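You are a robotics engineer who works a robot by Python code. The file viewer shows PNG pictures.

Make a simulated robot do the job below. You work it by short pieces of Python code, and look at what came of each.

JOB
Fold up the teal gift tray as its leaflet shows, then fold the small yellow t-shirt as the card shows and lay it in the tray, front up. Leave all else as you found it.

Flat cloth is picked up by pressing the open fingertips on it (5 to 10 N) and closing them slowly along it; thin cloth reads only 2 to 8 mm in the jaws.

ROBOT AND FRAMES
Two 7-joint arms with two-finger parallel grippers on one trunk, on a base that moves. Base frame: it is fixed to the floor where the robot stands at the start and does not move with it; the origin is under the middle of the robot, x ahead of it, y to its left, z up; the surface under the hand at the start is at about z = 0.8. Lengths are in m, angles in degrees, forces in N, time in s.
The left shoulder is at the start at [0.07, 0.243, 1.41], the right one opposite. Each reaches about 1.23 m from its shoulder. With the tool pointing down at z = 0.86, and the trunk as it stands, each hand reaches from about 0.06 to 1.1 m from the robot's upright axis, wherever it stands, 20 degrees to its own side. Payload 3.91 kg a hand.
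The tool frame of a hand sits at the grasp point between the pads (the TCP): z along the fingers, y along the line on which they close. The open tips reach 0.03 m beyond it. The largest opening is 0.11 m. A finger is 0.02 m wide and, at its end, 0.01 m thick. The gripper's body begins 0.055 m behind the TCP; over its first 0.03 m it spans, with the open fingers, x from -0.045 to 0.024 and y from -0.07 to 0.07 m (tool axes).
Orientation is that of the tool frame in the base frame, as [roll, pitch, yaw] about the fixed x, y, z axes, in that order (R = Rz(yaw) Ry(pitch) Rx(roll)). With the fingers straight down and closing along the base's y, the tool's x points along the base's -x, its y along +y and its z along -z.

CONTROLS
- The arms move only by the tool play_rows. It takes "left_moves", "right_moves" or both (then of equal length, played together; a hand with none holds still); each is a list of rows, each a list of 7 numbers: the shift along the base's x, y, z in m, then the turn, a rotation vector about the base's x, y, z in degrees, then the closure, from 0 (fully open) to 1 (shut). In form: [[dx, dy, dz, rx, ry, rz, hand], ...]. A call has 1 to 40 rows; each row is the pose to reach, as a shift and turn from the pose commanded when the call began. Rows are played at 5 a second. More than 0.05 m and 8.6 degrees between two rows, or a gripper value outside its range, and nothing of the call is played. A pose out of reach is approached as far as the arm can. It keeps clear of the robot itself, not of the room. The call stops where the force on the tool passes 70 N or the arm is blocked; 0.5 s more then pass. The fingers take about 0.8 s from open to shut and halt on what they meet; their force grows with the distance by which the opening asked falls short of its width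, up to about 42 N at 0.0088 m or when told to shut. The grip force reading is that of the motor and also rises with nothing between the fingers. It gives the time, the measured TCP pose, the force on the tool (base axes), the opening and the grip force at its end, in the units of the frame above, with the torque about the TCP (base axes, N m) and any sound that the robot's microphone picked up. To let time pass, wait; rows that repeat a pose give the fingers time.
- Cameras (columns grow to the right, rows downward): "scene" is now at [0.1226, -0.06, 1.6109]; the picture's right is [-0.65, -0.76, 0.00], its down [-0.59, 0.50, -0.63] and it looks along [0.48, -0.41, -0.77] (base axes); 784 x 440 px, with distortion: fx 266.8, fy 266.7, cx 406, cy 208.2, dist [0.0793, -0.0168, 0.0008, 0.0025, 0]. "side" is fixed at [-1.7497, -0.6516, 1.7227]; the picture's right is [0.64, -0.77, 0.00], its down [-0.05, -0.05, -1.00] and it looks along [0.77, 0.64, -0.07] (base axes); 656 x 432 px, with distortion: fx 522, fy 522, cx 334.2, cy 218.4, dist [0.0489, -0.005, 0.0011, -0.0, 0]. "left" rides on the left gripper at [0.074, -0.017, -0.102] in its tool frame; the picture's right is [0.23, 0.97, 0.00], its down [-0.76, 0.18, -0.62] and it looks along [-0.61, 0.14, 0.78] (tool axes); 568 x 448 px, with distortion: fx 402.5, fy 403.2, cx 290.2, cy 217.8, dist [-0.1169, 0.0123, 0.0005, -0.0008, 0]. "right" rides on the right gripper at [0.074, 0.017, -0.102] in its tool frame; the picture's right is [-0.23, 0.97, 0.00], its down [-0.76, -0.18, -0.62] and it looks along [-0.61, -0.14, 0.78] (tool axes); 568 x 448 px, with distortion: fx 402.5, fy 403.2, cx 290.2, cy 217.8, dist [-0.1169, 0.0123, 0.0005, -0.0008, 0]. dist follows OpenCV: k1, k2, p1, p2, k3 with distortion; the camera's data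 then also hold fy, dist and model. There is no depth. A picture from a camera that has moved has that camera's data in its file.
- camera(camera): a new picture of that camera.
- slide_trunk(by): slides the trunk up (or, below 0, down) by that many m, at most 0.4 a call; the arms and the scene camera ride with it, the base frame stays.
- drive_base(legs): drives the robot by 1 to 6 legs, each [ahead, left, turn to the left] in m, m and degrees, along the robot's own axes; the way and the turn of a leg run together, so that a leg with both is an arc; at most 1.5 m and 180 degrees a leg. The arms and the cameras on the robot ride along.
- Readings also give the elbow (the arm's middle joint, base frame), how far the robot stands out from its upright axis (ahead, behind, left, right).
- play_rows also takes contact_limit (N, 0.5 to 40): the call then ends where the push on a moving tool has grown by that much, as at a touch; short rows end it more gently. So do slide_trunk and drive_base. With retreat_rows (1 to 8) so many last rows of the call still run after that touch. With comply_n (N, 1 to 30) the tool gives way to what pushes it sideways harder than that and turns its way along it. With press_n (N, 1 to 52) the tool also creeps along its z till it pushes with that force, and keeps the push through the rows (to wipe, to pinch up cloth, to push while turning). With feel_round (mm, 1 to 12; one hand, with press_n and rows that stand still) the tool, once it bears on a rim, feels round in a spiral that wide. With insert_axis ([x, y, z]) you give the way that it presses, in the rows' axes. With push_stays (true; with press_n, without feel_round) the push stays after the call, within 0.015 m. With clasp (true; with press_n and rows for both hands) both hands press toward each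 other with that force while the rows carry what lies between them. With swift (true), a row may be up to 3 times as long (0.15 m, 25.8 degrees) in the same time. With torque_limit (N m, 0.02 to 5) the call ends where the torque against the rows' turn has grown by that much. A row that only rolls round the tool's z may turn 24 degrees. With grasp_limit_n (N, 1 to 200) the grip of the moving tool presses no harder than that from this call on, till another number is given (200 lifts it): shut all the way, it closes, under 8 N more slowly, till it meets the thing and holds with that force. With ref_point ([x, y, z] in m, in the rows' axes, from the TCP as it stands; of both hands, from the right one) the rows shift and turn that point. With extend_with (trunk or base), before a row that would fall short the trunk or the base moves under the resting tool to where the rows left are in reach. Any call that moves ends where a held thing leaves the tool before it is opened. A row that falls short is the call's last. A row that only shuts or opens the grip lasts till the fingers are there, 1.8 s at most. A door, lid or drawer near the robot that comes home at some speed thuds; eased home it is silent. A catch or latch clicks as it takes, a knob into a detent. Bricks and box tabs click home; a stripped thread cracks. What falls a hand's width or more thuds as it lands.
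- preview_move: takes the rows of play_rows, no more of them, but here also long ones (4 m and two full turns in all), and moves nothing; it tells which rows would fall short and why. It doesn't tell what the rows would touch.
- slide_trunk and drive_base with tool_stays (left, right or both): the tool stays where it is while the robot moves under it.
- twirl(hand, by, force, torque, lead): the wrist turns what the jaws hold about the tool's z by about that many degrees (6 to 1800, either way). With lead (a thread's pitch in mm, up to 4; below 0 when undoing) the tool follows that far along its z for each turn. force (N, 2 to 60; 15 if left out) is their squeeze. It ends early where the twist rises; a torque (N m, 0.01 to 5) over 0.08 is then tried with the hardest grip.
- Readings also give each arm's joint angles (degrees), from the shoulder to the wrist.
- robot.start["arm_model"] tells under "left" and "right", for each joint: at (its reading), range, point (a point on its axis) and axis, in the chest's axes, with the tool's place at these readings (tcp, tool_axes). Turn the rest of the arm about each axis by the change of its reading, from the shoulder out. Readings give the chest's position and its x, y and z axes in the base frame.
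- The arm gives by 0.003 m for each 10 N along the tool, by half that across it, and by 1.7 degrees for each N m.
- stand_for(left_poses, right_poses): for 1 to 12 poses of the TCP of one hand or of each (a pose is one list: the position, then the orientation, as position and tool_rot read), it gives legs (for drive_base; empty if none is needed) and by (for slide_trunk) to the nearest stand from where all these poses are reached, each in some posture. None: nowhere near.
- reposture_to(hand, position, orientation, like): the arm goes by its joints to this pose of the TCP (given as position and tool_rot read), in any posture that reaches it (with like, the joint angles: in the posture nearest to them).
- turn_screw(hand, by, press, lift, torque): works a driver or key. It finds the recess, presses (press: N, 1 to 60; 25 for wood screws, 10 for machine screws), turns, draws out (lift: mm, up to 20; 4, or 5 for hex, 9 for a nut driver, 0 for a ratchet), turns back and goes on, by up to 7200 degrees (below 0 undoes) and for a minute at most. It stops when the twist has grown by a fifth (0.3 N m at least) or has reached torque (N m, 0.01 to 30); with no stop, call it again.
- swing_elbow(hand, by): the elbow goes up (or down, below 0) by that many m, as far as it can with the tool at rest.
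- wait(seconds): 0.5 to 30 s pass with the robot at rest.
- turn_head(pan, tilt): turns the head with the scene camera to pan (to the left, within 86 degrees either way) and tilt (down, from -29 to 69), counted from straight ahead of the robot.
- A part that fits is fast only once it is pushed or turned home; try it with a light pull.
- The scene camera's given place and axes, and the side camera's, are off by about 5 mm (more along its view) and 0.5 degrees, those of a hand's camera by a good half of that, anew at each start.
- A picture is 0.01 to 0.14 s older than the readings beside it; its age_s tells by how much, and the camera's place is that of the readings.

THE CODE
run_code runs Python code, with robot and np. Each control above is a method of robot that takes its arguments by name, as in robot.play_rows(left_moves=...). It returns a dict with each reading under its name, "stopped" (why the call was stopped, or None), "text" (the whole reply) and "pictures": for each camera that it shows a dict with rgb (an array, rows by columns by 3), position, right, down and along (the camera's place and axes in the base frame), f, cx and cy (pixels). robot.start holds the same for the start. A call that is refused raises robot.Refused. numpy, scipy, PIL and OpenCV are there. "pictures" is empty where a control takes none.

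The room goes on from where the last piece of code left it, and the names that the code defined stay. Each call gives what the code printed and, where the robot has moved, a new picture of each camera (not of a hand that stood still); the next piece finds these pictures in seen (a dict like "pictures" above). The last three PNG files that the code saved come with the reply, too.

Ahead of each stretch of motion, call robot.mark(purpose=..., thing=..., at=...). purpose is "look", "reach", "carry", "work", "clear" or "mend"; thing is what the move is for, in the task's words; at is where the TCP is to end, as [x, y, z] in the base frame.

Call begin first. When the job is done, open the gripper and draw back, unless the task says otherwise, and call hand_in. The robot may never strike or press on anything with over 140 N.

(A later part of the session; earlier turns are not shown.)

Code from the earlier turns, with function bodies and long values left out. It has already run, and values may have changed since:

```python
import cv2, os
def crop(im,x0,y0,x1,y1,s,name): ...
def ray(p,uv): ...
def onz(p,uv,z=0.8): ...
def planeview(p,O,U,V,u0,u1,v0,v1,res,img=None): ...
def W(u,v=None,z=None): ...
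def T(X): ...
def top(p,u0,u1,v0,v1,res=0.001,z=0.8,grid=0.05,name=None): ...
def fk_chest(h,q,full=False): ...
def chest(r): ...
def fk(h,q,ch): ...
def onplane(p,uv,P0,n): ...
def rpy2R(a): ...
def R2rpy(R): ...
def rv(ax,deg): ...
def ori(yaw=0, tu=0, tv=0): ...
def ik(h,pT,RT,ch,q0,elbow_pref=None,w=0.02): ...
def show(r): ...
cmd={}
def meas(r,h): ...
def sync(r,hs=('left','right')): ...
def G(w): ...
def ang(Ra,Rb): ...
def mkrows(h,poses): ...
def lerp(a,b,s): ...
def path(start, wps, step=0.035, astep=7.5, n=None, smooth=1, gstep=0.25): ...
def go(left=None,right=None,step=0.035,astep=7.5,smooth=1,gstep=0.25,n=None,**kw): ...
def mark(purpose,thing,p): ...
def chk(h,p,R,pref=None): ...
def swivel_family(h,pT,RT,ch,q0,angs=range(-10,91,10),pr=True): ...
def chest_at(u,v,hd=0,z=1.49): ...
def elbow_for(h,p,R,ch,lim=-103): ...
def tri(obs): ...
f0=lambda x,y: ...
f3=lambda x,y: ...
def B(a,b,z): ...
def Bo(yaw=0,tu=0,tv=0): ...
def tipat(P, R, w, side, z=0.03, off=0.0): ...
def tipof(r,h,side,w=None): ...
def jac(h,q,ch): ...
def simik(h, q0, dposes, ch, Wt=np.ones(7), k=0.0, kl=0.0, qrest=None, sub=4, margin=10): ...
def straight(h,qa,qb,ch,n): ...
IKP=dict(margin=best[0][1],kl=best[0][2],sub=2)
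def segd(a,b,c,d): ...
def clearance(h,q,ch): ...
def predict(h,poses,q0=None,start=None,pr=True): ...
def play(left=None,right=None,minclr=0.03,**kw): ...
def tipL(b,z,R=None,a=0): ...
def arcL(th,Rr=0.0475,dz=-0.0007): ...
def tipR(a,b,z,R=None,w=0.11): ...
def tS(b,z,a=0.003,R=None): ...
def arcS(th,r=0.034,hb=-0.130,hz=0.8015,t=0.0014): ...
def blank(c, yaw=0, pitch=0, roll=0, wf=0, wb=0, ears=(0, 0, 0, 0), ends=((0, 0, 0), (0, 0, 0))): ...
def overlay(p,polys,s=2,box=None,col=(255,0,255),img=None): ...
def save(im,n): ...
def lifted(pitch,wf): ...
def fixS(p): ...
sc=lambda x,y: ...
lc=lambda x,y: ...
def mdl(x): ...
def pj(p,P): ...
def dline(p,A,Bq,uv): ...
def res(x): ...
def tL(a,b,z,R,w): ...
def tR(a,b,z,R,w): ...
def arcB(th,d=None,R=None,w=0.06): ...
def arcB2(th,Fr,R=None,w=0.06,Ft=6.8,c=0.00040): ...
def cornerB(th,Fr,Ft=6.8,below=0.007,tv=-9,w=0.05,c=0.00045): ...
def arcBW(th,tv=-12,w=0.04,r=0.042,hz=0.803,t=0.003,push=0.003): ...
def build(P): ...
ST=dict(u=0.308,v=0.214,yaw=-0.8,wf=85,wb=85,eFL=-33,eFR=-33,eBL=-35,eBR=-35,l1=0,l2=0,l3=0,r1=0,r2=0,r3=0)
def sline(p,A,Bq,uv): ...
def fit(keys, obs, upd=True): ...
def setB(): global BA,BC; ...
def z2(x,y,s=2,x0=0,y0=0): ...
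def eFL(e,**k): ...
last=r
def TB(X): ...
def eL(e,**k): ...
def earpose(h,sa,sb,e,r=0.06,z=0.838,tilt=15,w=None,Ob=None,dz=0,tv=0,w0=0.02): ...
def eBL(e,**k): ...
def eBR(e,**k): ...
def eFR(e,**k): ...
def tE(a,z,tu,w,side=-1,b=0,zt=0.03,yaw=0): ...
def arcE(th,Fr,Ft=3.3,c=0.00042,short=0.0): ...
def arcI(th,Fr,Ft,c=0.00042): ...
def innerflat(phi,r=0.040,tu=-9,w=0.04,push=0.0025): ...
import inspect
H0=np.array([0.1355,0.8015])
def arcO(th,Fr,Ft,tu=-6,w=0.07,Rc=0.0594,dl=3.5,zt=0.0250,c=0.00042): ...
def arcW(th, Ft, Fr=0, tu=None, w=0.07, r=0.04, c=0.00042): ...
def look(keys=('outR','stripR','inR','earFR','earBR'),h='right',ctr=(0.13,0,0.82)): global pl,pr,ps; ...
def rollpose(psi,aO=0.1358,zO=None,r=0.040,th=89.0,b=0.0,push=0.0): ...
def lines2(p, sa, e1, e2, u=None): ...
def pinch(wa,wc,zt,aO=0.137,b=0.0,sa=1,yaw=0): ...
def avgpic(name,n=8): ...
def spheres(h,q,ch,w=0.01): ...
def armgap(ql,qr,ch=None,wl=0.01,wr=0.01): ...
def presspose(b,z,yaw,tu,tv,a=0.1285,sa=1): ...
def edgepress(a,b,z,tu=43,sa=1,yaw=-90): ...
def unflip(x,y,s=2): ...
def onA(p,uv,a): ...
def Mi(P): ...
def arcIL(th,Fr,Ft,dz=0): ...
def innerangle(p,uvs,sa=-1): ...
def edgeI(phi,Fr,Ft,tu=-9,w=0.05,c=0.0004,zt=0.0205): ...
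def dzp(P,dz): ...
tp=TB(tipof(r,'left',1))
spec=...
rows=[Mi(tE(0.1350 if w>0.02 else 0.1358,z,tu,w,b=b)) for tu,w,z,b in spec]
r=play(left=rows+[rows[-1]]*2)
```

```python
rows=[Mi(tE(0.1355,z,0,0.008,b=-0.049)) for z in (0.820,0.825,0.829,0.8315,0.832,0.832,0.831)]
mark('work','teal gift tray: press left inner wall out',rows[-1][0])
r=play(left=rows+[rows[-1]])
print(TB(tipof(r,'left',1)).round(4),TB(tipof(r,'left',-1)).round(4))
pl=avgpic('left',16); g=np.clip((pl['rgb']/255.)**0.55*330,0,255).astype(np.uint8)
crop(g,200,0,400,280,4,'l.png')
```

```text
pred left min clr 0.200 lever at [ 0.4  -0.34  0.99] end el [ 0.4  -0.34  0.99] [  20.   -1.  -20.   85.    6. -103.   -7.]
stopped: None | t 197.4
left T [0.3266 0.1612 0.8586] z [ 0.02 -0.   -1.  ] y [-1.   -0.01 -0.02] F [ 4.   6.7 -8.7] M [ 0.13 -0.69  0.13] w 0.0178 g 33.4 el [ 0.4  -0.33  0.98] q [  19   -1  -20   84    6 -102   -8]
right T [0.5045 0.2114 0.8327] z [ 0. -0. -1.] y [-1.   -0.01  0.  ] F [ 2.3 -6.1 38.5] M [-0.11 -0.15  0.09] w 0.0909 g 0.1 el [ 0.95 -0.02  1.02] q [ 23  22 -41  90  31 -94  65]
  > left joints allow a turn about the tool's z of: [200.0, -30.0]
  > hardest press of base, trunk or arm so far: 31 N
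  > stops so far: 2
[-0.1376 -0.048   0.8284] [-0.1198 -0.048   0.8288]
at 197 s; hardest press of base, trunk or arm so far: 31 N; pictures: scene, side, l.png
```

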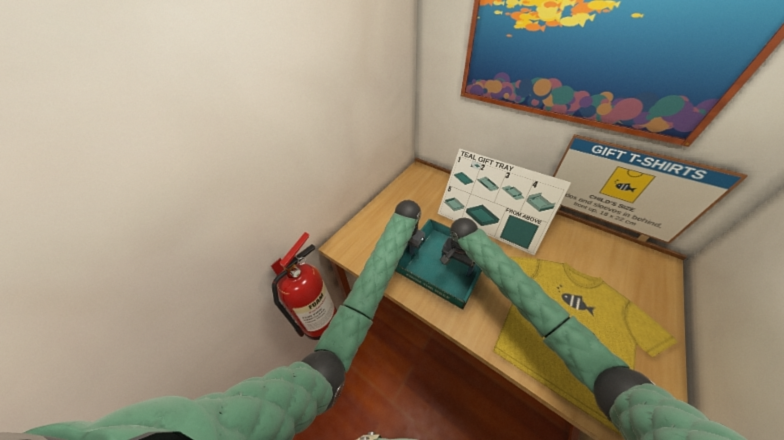

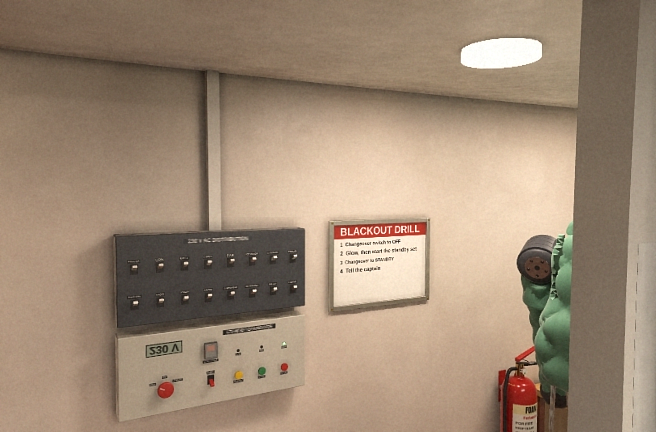

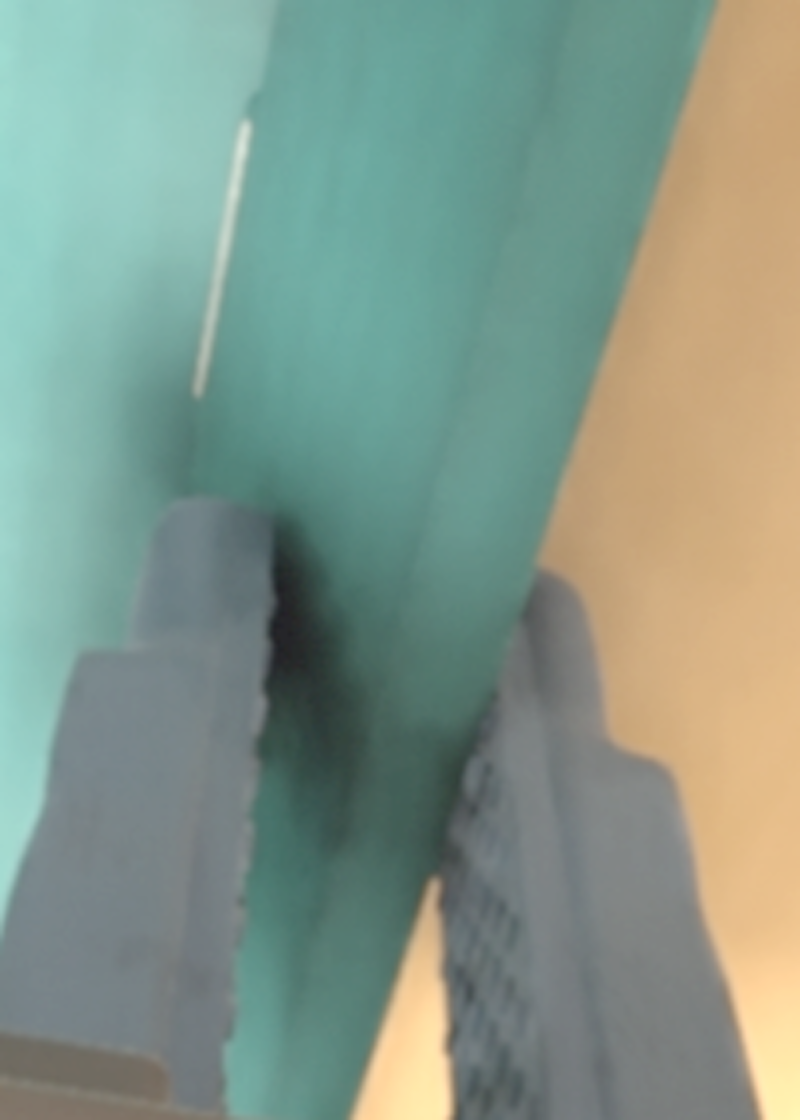

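```python
ST['u']-=0.0016; ST['v']+=0.0008; setB()
rows=[Mi(tE(a,z,0,w,b=-0.049)) for a,z,w in ((0.1365,0.8288,0.0185),(0.1368,0.827,0.022),(0.1368,0.820,0.0255),(0.1368,0.8135,0.0255),(0.1368,0.8105,0.0255),(0.1368,0.810,0.0255))]
rows+=[Mi(pinch(wa,wc,z,aO=0.1368,b=-0.049)) for wa,wc,z in ((0.0225,0.019,0.8105),(0.019,0.0135,0.811),(0.015,0.009,0.8115),(0.012,0.005,0.812),(0.0095,0.0,0.812))]
mark('work','teal gift tray: press left inner wall out',rows[-1][0])
r=play(left=rows+[rows[-1]]*3,grasp_limit_n=28)
print(TB(tipof(r,'left',1)).round(4),TB(tipof(r,'left',-1)).round(4))
pl=avgpic('left',16); g=np.clip((pl['rgb']/255.)**0.55*330,0,255).astype(np.uint8)
crop(g,200,0,400,280,4,'l.png')
```

```text
pred left min clr 0.194 lever at [ 0.4  -0.34  0.98] end el [ 0.4  -0.34  0.98] [  19.   -1.  -20.   82.    6. -100.   -8.]
stopped: None | t 200.3
left T [0.3289 0.1618 0.8431] z [ 0.02 -0.   -1.  ] y [-1.   -0.01 -0.02] F [16.5  1.   2.4] M [ 0.04 -0.69  0.05] w 0.0237 g 23.5 el [ 0.4  -0.33  0.98] q [  19   -1  -20   82    7 -101   -8]
right T [0.504  0.2115 0.8327] z [ 0.  0. -1.] y [-1.   -0.01 -0.  ] F [-1.1 -4.8 37.7] M [-0.15 -0.14  0.01] w 0.0909 g 0.1 el [ 0.95 -0.02  1.02] q [ 23  22 -41  90  31 -94  65]
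  > left joints allow a turn about the tool's z of: [200.0, -30.0]
  > hardest press of base, trunk or arm so far: 31 N
  > stops so far: 2
[-0.1366 -0.0481  0.8128] [-0.1129 -0.0482  0.8134]
at 200 s; hardest press of base, trunk or arm so far: 31 N; pictures: scene, left, side, l.png
```

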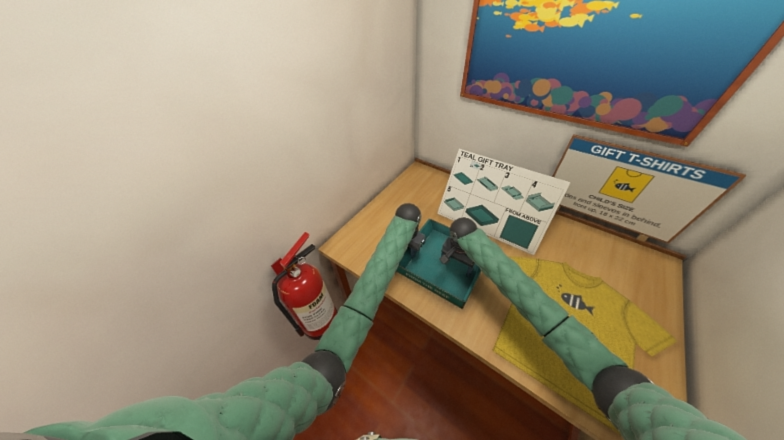

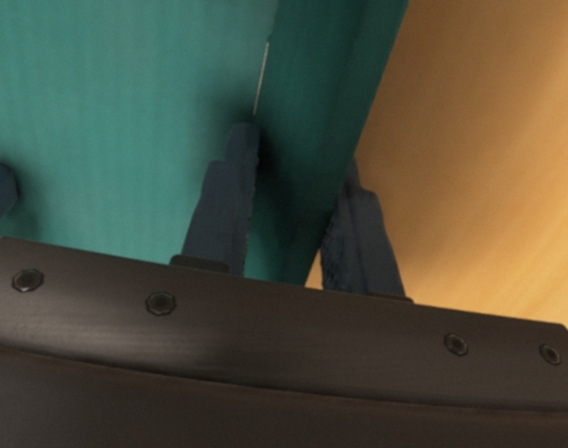

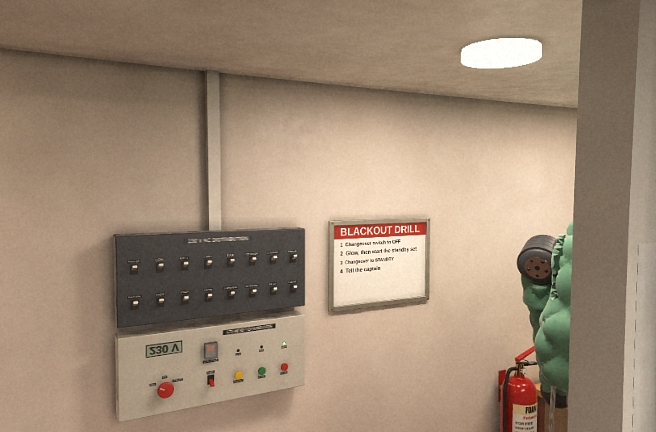

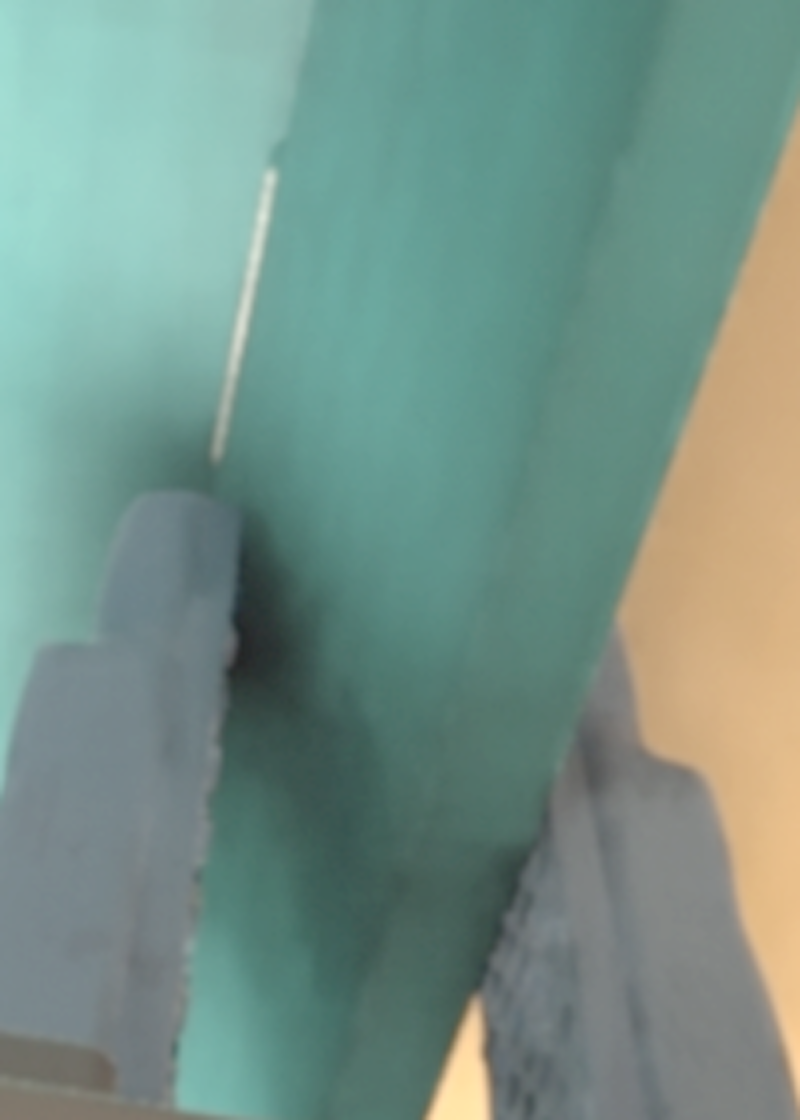

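```python
rows=[Mi(pinch(0.0095,0.0,z,aO=0.1368,b=-0.0485)) for z in (0.8135,0.8155,0.817,0.817,0.817,0.816,0.815,0.815)]
r=play(left=rows,grasp_limit_n=40)
print(TB(tipof(r,'left',1)).round(4),TB(tipof(r,'left',-1)).round(4))
pl=avgpic('left',16); g=np.clip((pl['rgb']/255.)**0.55*330,0,255).astype(np.uint8)
crop(g,200,0,400,280,4,'l.png')
ps=fixS(avgpic('scene',24)); c=pj(ps,B(-0.1,0,0.82))[0].astype(int); g=np.clip((ps['rgb']/255.)**0.7*300,0,255).astype(np.uint8)
crop(g,c[0]-35,c[1]-45,c[0]+35,c[1]+45,10,'s.png')
```

```text
pred left min clr 0.197 lever at [ 0.4  -0.34  0.98] end el [ 0.4  -0.34  0.98] [  19.   -1.  -20.   82.    7. -101.   -8.]
stopped: None | t 202.4
left T [0.3217 0.162  0.8447] z [ 0.01  0.   -1.  ] y [-1.   -0.01 -0.01] F [-2.7  3.6 -3.1] M [ 0.13 -0.39  0.  ] w 0.0091 g 41.6 el [ 0.4  -0.33  0.98] q [  19   -1  -20   83    6 -101   -8]
right T [0.5032 0.2117 0.8327] z [-0.  0. -1.] y [-1.   -0.01 -0.  ] F [-1.7 -3.9 38.6] M [-0.07 -0.19  0.  ] w 0.091 g 0.1 el [ 0.95 -0.02  1.02] q [ 23  22 -41  90  31 -94  65]
  > left joints allow a turn about the tool's z of: [200.0, -30.0]
  > hardest press of base, trunk or arm so far: 31 N
  > stops so far: 2
[-0.1369 -0.0479  0.8147] [-0.1278 -0.0479  0.8147]
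at 202 s; hardest press of base, trunk or arm so far: 31 N; pictures: scene, left, side, l.png, s.png
```

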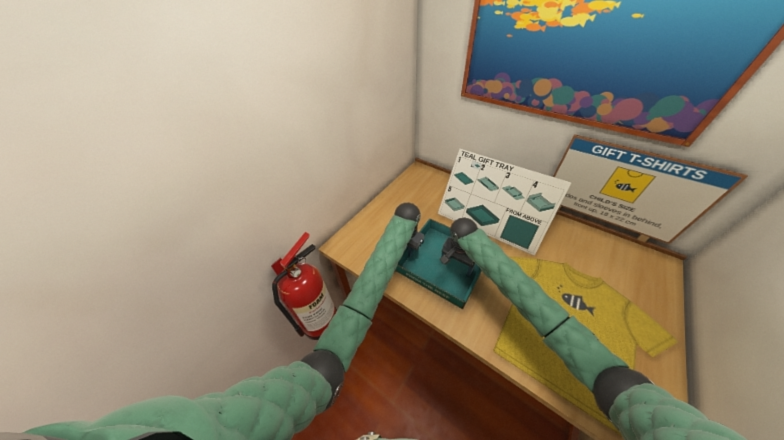

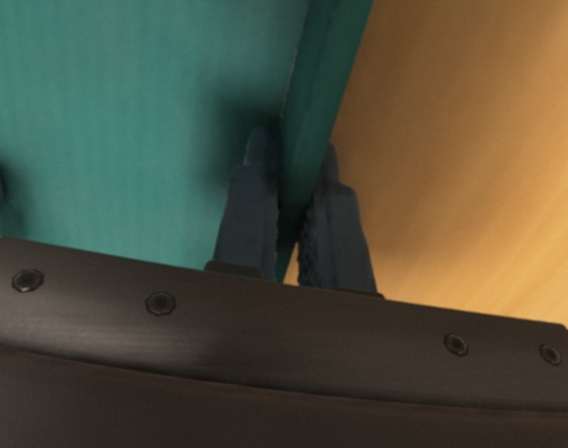

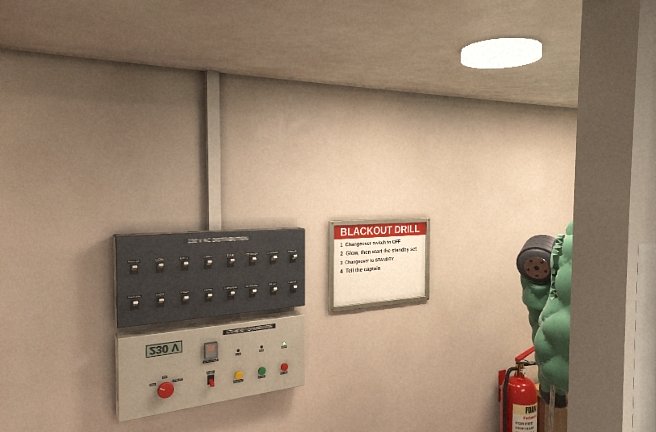

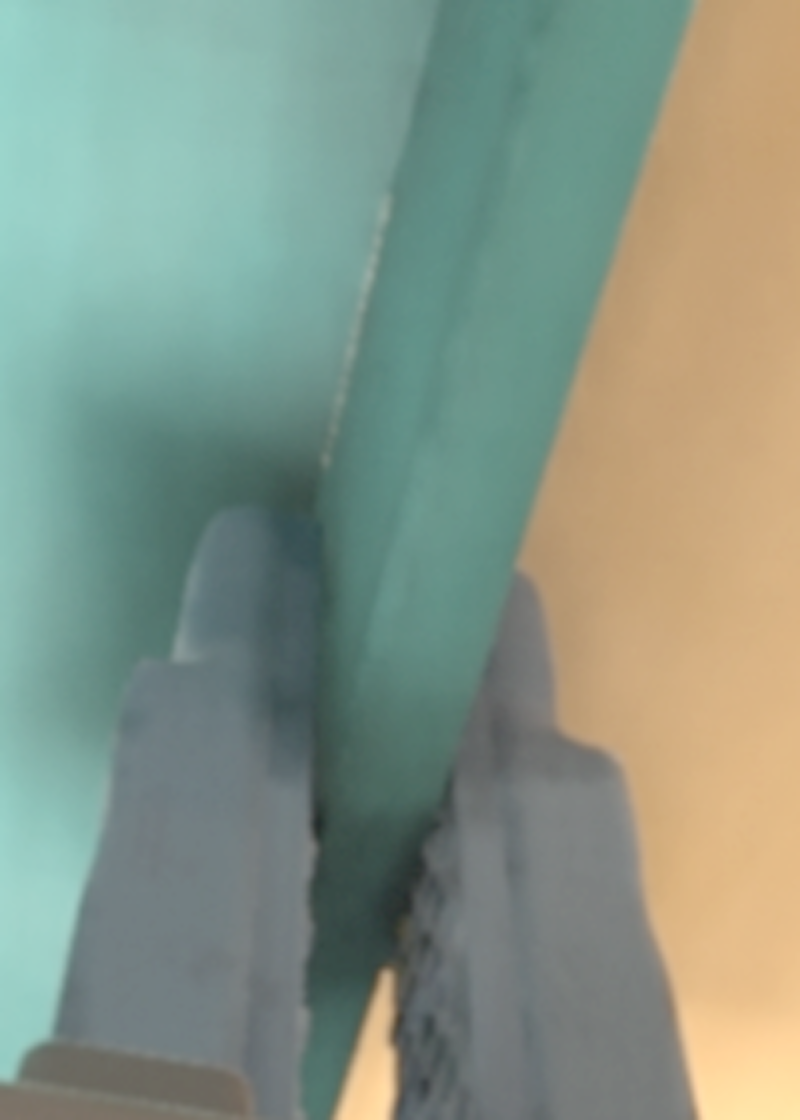

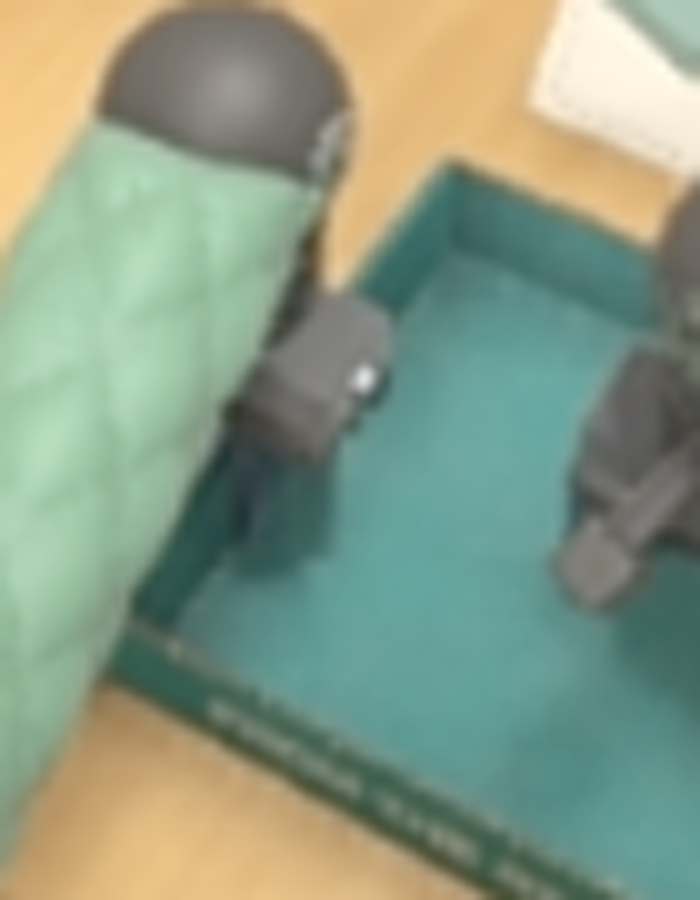

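```python
pl=avgpic('left',30); g=np.clip((pl['rgb']/255.)**0.5*350,0,255).astype(np.uint8)
ST['u']-=0.0012; ST['v']+=0.0003; setB()
LL={'a%d'%i:[B(-a,-0.12,z),B(-a,0.12,z)] for i,(a,z) in enumerate([(0.137,0.856),(0.128,0.856),(0.128,0.803)])}
save(np.hstack([overlay(pl,{},6,(260,0,380,150),img=g),overlay(pl,LL,6,(260,0,380,150),img=g)]),'l.png')
print(TB(T(pl['position'])))
```

```text
[-0.1161 -0.1205  0.947 ]
at 202 s; hardest press of base, trunk or arm so far: 31 N; pictures: l.png
```

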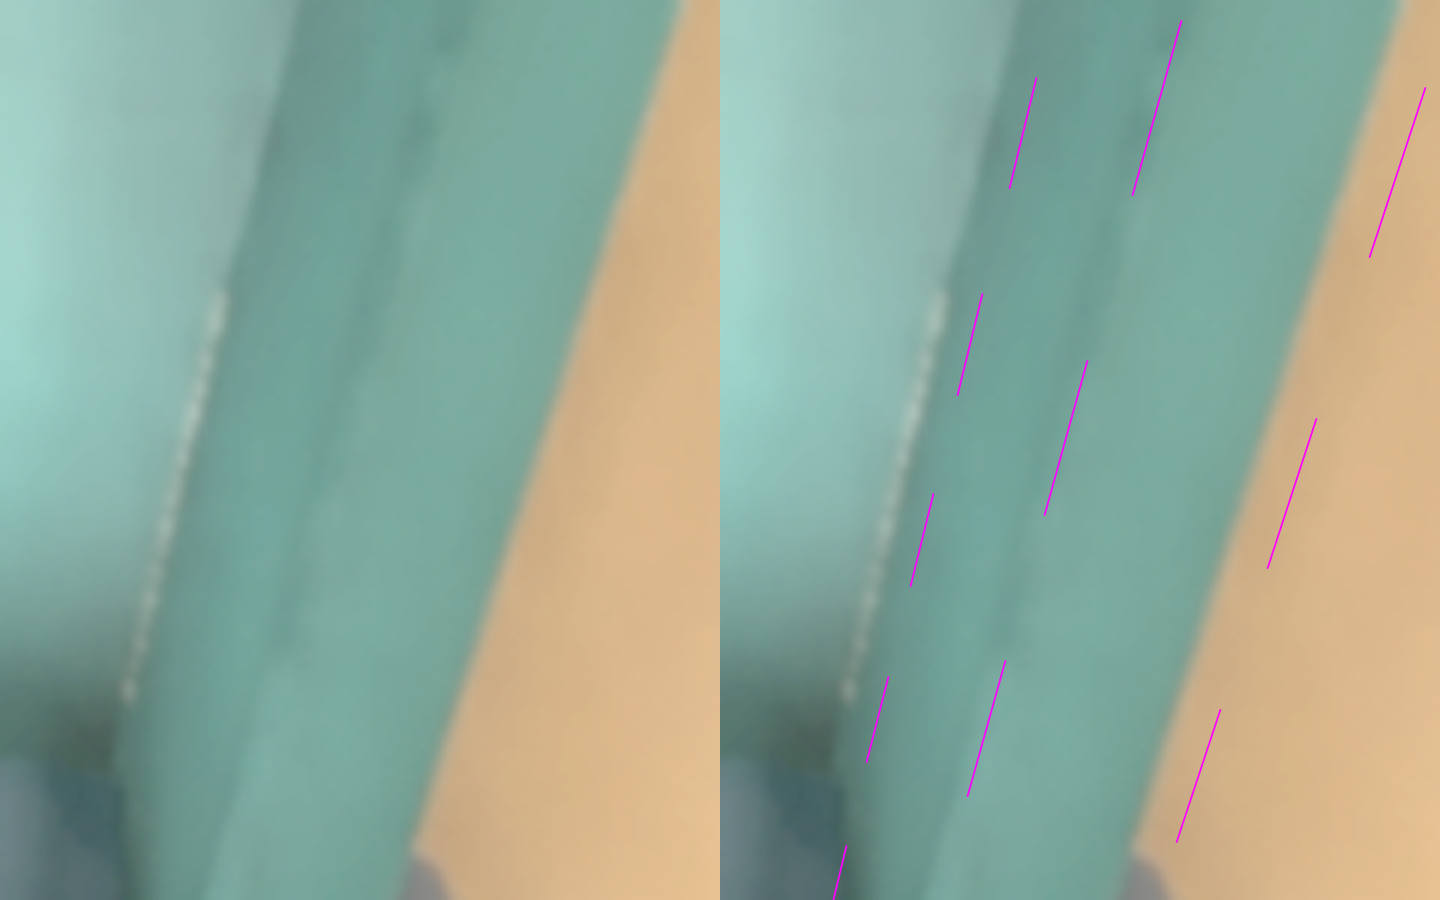

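```python
rows=[Mi(pinch(wa,wc,z,aO=aO,b=-0.049)) for wa,wc,z,aO in ((0.010,0.0125,0.8145,0.1362),(0.0135,0.0145,0.8135,0.137),(0.0145,0.0145,0.809,0.1375),(0.0145,0.0145,0.8052,0.1375),(0.0145,0.0145,0.8042,0.1375),(0.011,0.0,0.8042,0.1372),(0.009,0.0,0.8045,0.138),(0.008,0.0,0.806,0.1395),(0.008,0.0,0.8065,0.140))]
mark('work','teal gift tray: press left inner wall out',rows[-1][0])
r=play(left=rows+[rows[-1]]*3,grasp_limit_n=200)
print(TB(tipof(r,'left',1)).round(4),TB(tipof(r,'left',-1)).round(4))
pl=avgpic('left',30); g=np.clip((pl['rgb']/255.)**0.5*350,0,255).astype(np.uint8)
save(np.hstack([overlay(pl,{},6,(260,0,380,150),img=g),overlay(pl,LL,6,(260,0,380,150),img=g)]),'l.png')
```

```text
pred left min clr 0.188 lever at [ 0.39 -0.34  0.98] end el [ 0.39 -0.34  0.98] [  19.   -1.  -20.   82.    6. -100.   -8.]
stopped: None | t 206.1
left T [0.3214 0.1613 0.8344] z [ 0. -0. -1.] y [-1.   -0.01 -0.  ] F [10.6  0.9 -3.3] M [-0.29  0.03  0.05] w 0.0086 g 42.7 el [ 0.4  -0.34  0.98] q [  19   -1  -20   82    6 -100   -8]
right T [0.5032 0.2118 0.8327] z [-0.  0. -1.] y [-1.   -0.01 -0.  ] F [-3.7 -4.  37.7] M [-0.08 -0.2  -0.02] w 0.0909 g 0.1 el [ 0.95 -0.02  1.02] q [ 23  22 -41  90  31 -94  66]
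  > left joints allow a turn about the tool's z of: [200.0, -30.0]
  > hardest press of base, trunk or arm so far: 31 N
  > stops so far: 2
[-0.136  -0.0489  0.8044] [-0.1274 -0.049   0.8044]
at 206 s; hardest press of base, trunk or arm so far: 31 N; pictures: scene, left, side, l.png
```

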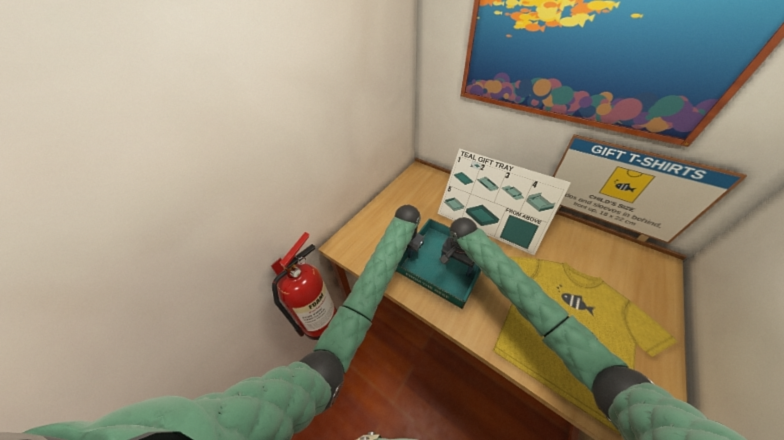

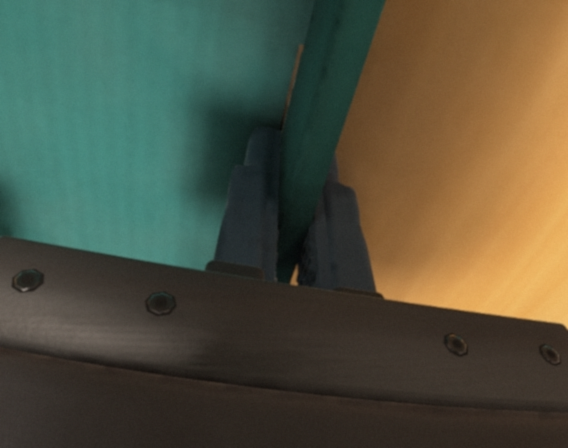

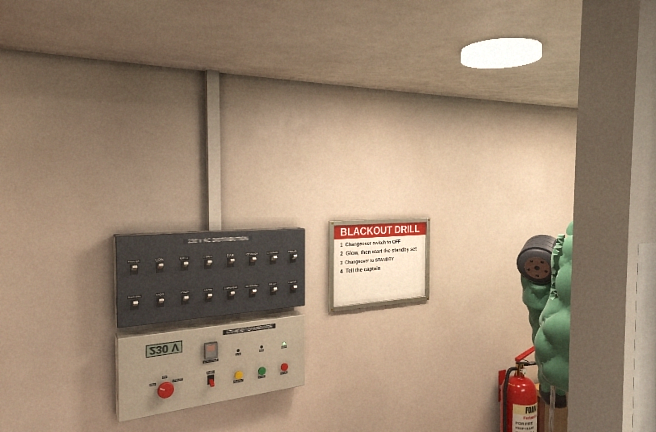

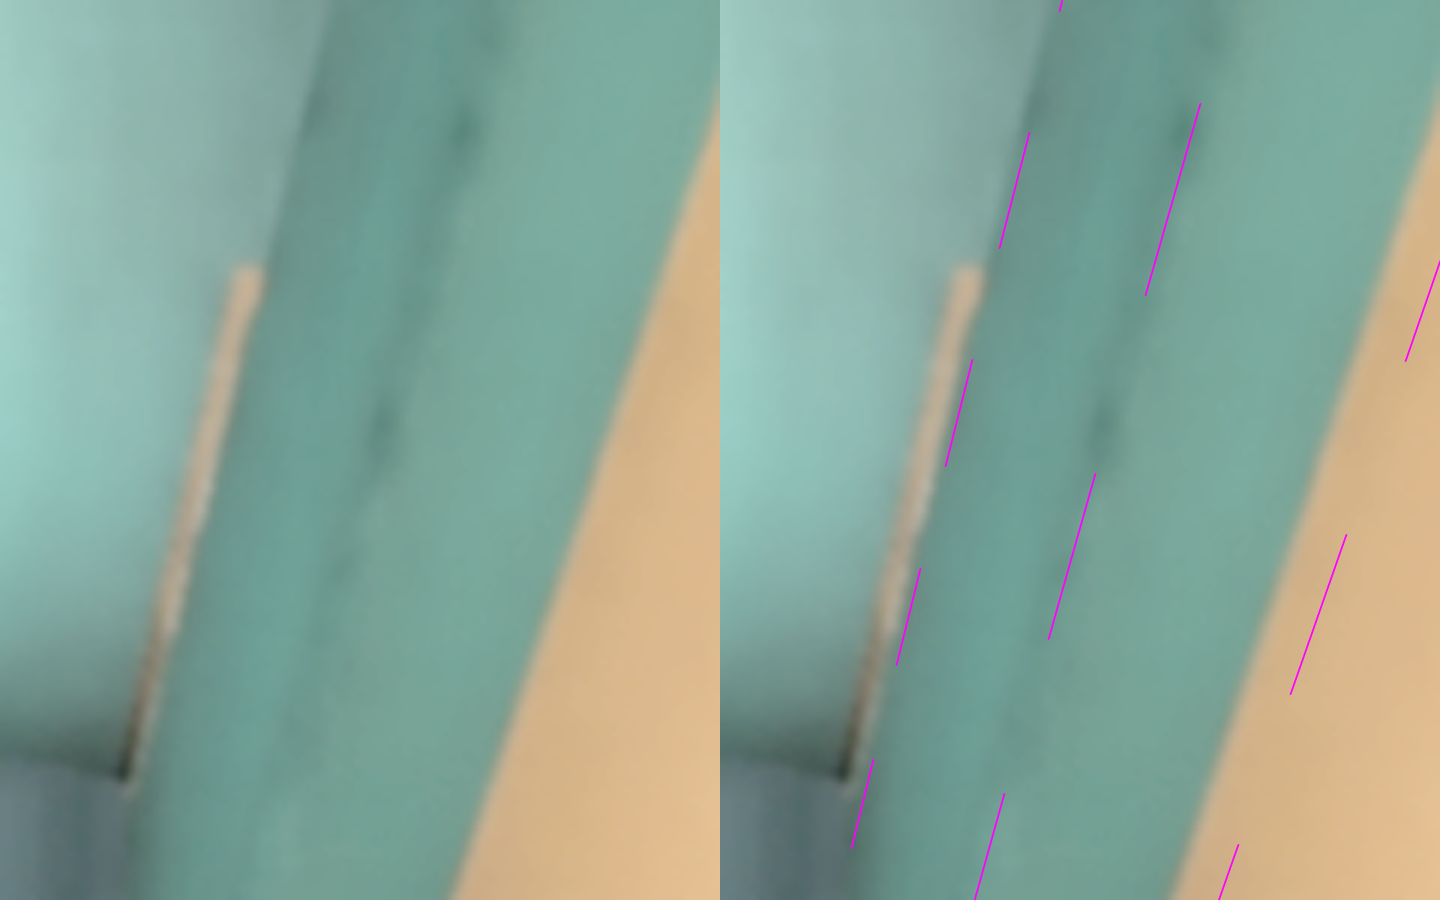

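```python
pm,Rm=meas(last,'left'); Lh=(pm+[0,0,0.0003],cmd['left'][1],1.0)
P0=presspose(0.085,0.8575,35,-25,0,a=0.1285,sa=-1)
ax=P0[1][:,2]
pR=cmd['right']
wp=[(B(0.05,0,0.836),Bo(0),G(0.09)),(B(0.035,0.012,0.875),lerp(pR,P0,0.2)[1],0.45),(B(-0.05,0.065,0.91),lerp(pR,P0,0.75)[1],0.95),(P0[0]-0.022*ax,P0[1],1.0),(P0[0]-0.005*ax,P0[1],1.0)]
Rp=[(B(0.05,0,0.826),Bo(0),G(0.09))]+path((B(0.05,0,0.826),Bo(0),G(0.09)),wp,step=0.025,smooth=0.7)
c,trr=predict('right',Rp); print([armgap(last['left_joint angles'],q) for q in trr[-6:]])
d=np.array([-np.sin(np.radians(12)),0,-np.cos(np.radians(12))])
Rp+=[(P0[0]+d*s+[0,-0.15*s,0],P0[1],1.0) for s in (0.001,0.005,0.009,0.013,0.016,0.018)]
mark('work','teal gift tray: press left end wall top down',P0[0])
r=play(left=[lerp(cmd['left'],Lh,0.5),Lh],right=Rp+[Rp[-1]]*2)
p_,R_=meas(r,'right'); print(TB(p_+R_@[0,0,0.03]).round(4))
pl=avgpic('left',16); g=np.clip((pl['rgb']/255.)**0.5*350,0,255).astype(np.uint8)
crop(g,260,0,380,150,6,'l.png')
```

```text
pred right min clr 0.157 table at [ 0.95 -0.02  1.03] end el [0.85 0.04 1.07] [ 35.  15. -42.  76.  45. -73.  26.]
[(0.039, 16, 31), (0.037, 16, 31), (0.035, 16, 31), (0.033, 16, 31), (0.034, 16, 31), (0.034, 16, 31)]
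  pred left min clr 0.196 lever at [ 0.4  -0.34  0.98] end el [ 0.4  -0.34  0.98] [ 19.  -1. -20.  81.   6. -99.  -7.]
  pred right min clr 0.157 table at [ 0.95 -0.02  1.03] end el [0.84 0.03 1.07] [ 35.  14. -42.  74.  45. -71.  25.]
stopped: None | t 210.1
left T [0.3205 0.1614 0.8344] z [ 0.01 -0.   -1.  ] y [-1.   -0.01 -0.01] F [-3.8  1.4  0.4] M [-0.02 -0.31  0.1 ] w 0.0086 g 42.2 el [ 0.4  -0.34  0.98] q [  19   -1  -20   82    6 -100   -8]
right T [0.3357 0.294  0.8832] z [-0.44  0.   -0.9 ] y [-0.73 -0.58  0.35] F [11.1 -2.5 33.3] M [0.04 0.18 0.01] w 0.0 g 32.5 el [0.85 0.04 1.06] q [ 34  15 -42  75  45 -70  25]
  > left joints allow a turn about the tool's z of: [200.0, -30.0]
  > right joints allow a turn about the tool's z of: [160.0, -210.0]
  > hardest press of base, trunk or arm so far: 31 N
  > stops so far: 2
[-0.1294  0.0839  0.8562]
at 210 s; hardest press of base, trunk or arm so far: 31 N; pictures: scene, right, side, l.png
```

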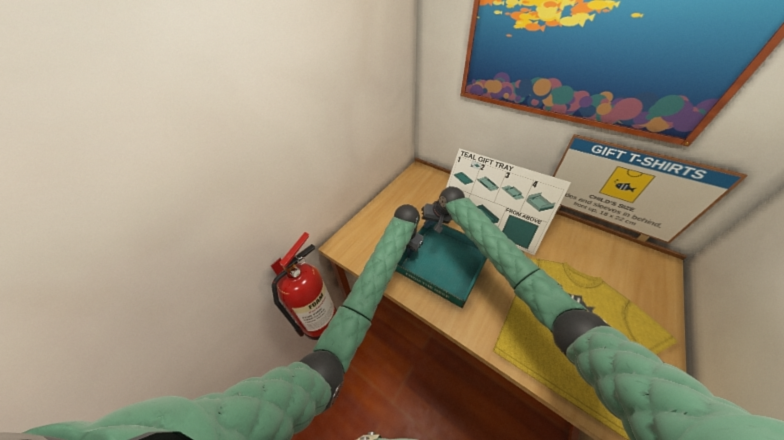

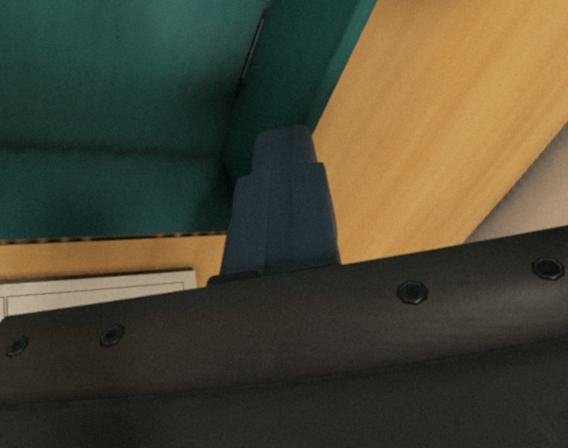

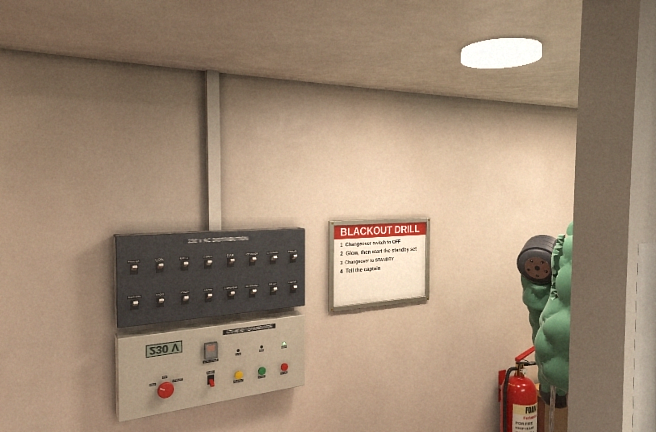

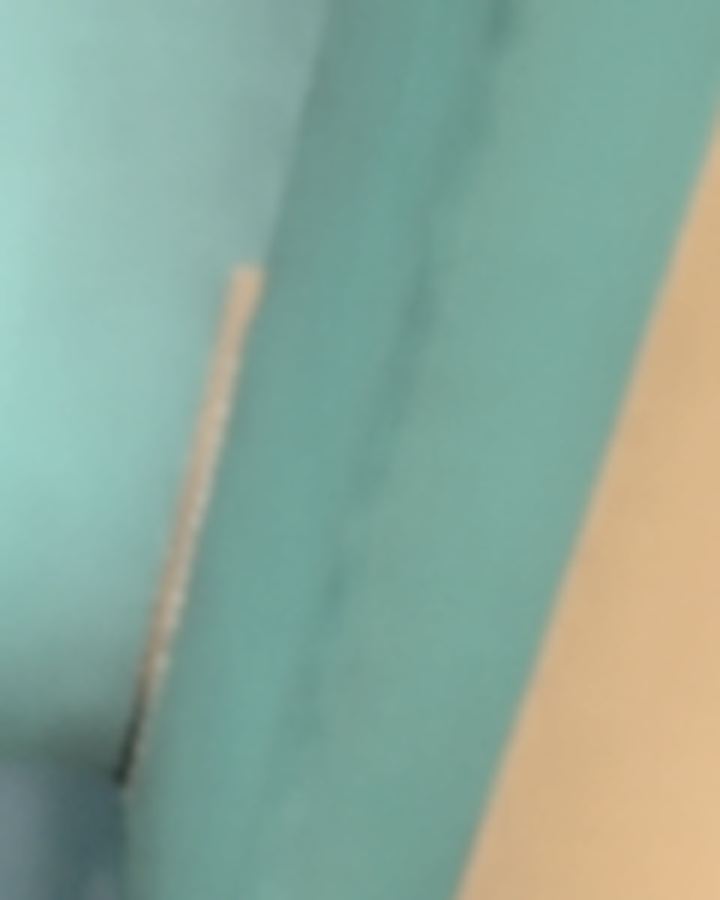

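```python
Rp=[(P0[0]+d*s+[0,-0.15*s,0],P0[1],1.0) for s in (0.020,0.022,0.024,0.025,0.026,0.026)]
Lp=[Lh,Lh]+[(Lh[0],Lh[1],G(0.0088))]*4
r=play(left=Lp+[Lp[-1]]*3,right=Rp)
p_,R_=meas(r,'right'); print(TB(p_+R_@[0,0,0.03]).round(4))
pl=avgpic('left',16); g=np.clip((pl['rgb']/255.)**0.5*350,0,255).astype(np.uint8)
pr=avgpic('right',16); g2=np.clip((pr['rgb']/255.)**0.5*350,0,255).astype(np.uint8)
save(cv2.resize(np.hstack([g[0:150,260:380],g2[0:150,200:320]]),None,fx=6,fy=6,interpolation=cv2.INTER_CUBIC),'l.png')
```

```text
pred left min clr 0.192 lever at [ 0.39 -0.34  0.98] end el [ 0.39 -0.34  0.98] [  19.   -1.  -20.   82.    6. -100.   -8.]
  pred right min clr 0.191 table at [0.85 0.03 1.06] end el [0.85 0.03 1.06] [ 34.  15. -42.  74.  44. -70.  25.]
stopped: None | t 212.0
left T [0.3219 0.1616 0.8352] z [ 0.01 -0.01 -1.  ] y [-1.   -0.01 -0.01] F [-1.  -0.5  0.6] M [ 0.01 -0.51  0.15] w 0.0101 g 9.0 el [ 0.4  -0.33  0.98] q [  19   -1  -20   81    6 -100   -8]
right T [0.3352 0.2943 0.8807] z [-0.44  0.   -0.9 ] y [-0.73 -0.58  0.36] F [13.8 -2.4 45.8] M [0.03 0.29 0.01] w 0.0 g 32.5 el [0.85 0.04 1.06] q [ 34  15 -42  74  45 -70  25]
  > left joints allow a turn about the tool's z of: [200.0, -30.0]
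  > right joints allow a turn about the tool's z of: [160.0, -210.0]
  > heard: click, click
  > hardest press of base, trunk or arm so far: 31 N
  > stops so far: 2
[-0.13    0.0841  0.8538]
at 212 s; hardest press of base, trunk or arm so far: 31 N; pictures: scene, side, l.png
```

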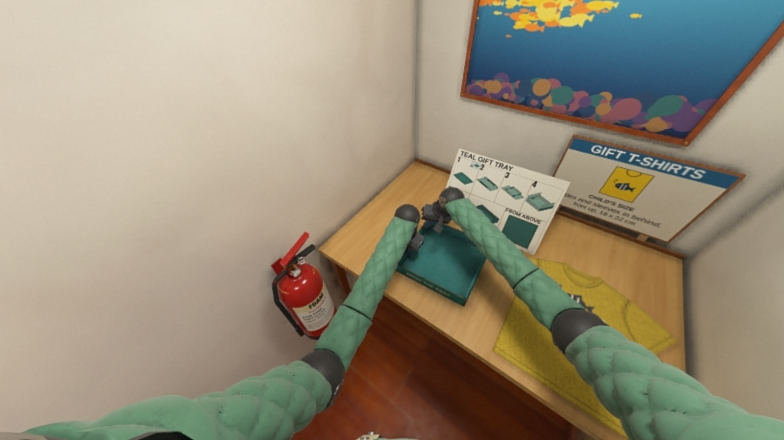

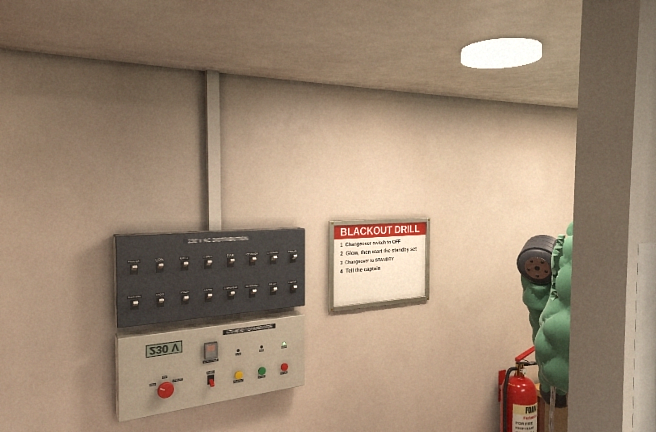

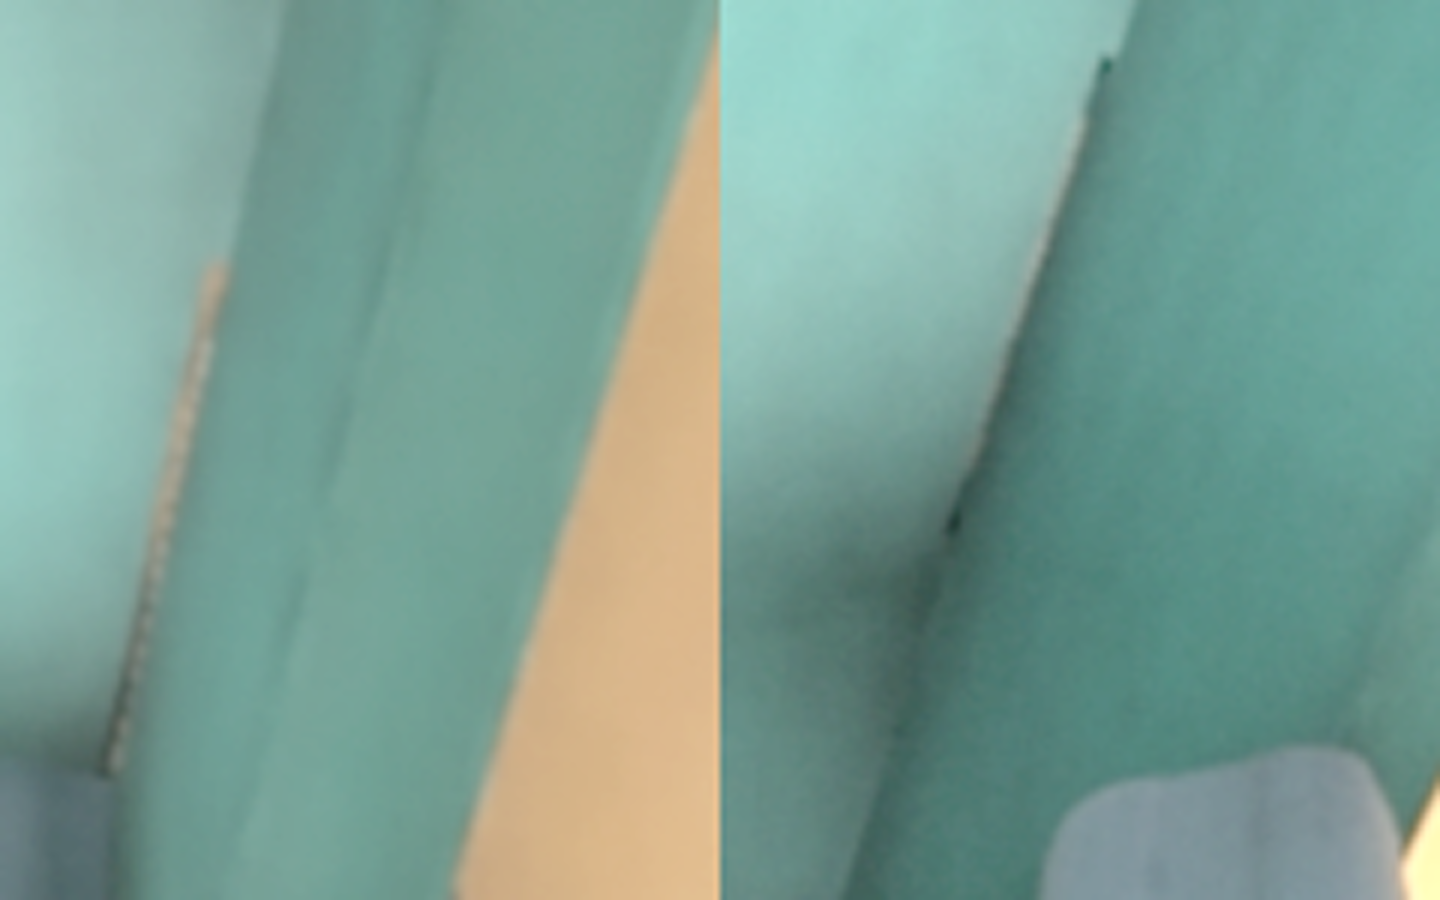

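```python
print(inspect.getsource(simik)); print(IKP)
ch=chest(last)
for h in ('left','right'): print(h,T(fk(h,last[h+'_joint angles'],ch)[2][1]).round(3))
print(T(last['chest position']).round(3), T(np.r_[last['robot x, y, heading'][:2],0]).round(3), last['robot x, y, heading'])
print(robot.start['text'][:1500])
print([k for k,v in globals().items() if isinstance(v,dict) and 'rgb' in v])
```

```text
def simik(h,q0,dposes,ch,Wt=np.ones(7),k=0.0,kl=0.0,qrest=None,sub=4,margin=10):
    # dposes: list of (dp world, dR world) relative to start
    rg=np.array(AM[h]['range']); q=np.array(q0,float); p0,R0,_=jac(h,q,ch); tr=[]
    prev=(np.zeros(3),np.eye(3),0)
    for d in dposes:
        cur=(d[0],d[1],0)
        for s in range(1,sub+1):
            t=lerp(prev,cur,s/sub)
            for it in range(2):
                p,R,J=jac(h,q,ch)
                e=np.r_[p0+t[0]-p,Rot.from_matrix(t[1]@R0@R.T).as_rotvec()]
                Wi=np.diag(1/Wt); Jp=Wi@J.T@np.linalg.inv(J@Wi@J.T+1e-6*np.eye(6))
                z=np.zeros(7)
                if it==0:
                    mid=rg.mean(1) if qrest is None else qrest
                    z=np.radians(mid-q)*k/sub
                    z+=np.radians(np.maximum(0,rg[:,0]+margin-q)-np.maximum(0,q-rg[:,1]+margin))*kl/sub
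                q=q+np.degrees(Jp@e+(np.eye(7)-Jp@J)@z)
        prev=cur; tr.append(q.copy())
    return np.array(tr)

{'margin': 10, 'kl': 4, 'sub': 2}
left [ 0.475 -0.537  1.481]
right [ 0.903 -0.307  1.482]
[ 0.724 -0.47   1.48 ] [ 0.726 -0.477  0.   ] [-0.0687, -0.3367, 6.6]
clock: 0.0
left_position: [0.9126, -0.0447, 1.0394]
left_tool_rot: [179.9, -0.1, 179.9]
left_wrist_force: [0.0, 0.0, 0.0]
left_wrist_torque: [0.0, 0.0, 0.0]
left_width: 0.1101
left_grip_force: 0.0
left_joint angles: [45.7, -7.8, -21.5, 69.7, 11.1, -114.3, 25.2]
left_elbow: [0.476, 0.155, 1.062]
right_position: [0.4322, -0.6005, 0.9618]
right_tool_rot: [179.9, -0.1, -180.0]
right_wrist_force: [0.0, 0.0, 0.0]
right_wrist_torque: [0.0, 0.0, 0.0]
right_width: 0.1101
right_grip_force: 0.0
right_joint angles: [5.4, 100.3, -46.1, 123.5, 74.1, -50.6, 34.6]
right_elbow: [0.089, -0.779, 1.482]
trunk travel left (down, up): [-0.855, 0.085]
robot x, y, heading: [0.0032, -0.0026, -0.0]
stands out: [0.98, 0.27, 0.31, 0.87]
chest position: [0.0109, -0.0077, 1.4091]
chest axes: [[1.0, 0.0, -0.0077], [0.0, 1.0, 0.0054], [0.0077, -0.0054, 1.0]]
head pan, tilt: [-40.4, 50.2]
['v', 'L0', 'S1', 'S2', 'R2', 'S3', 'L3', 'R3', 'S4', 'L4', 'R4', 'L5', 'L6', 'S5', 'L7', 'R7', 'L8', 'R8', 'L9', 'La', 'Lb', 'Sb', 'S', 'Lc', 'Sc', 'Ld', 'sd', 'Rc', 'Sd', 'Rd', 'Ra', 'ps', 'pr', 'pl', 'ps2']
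at 212 s; hardest press of base, trunk or arm so far: 31 N; pictures: none, as the robot has not moved
```

```python
ims=[]
for nm in ['S1','S2','S3','S4','S5','Sb','Sc','Sd','ps']:
    p=globals()[nm]
    try:
        im=top(p,0.55,1.2,-0.05,0.55,0.002,0.802,0.1); cv2.putText(im,nm,(250,290),0,0.6,(255,255,255),2); ims.append(im)
    except Exception as e: print(nm,e)
while len(ims)<9: ims.append(ims[0]*0)
save(np.vstack([np.hstack(ims[i:i+3]) for i in (0,3,6)]),'t.png')
```

```text
at 212 s; hardest press of base, trunk or arm so far: 31 N; pictures: t.png
```

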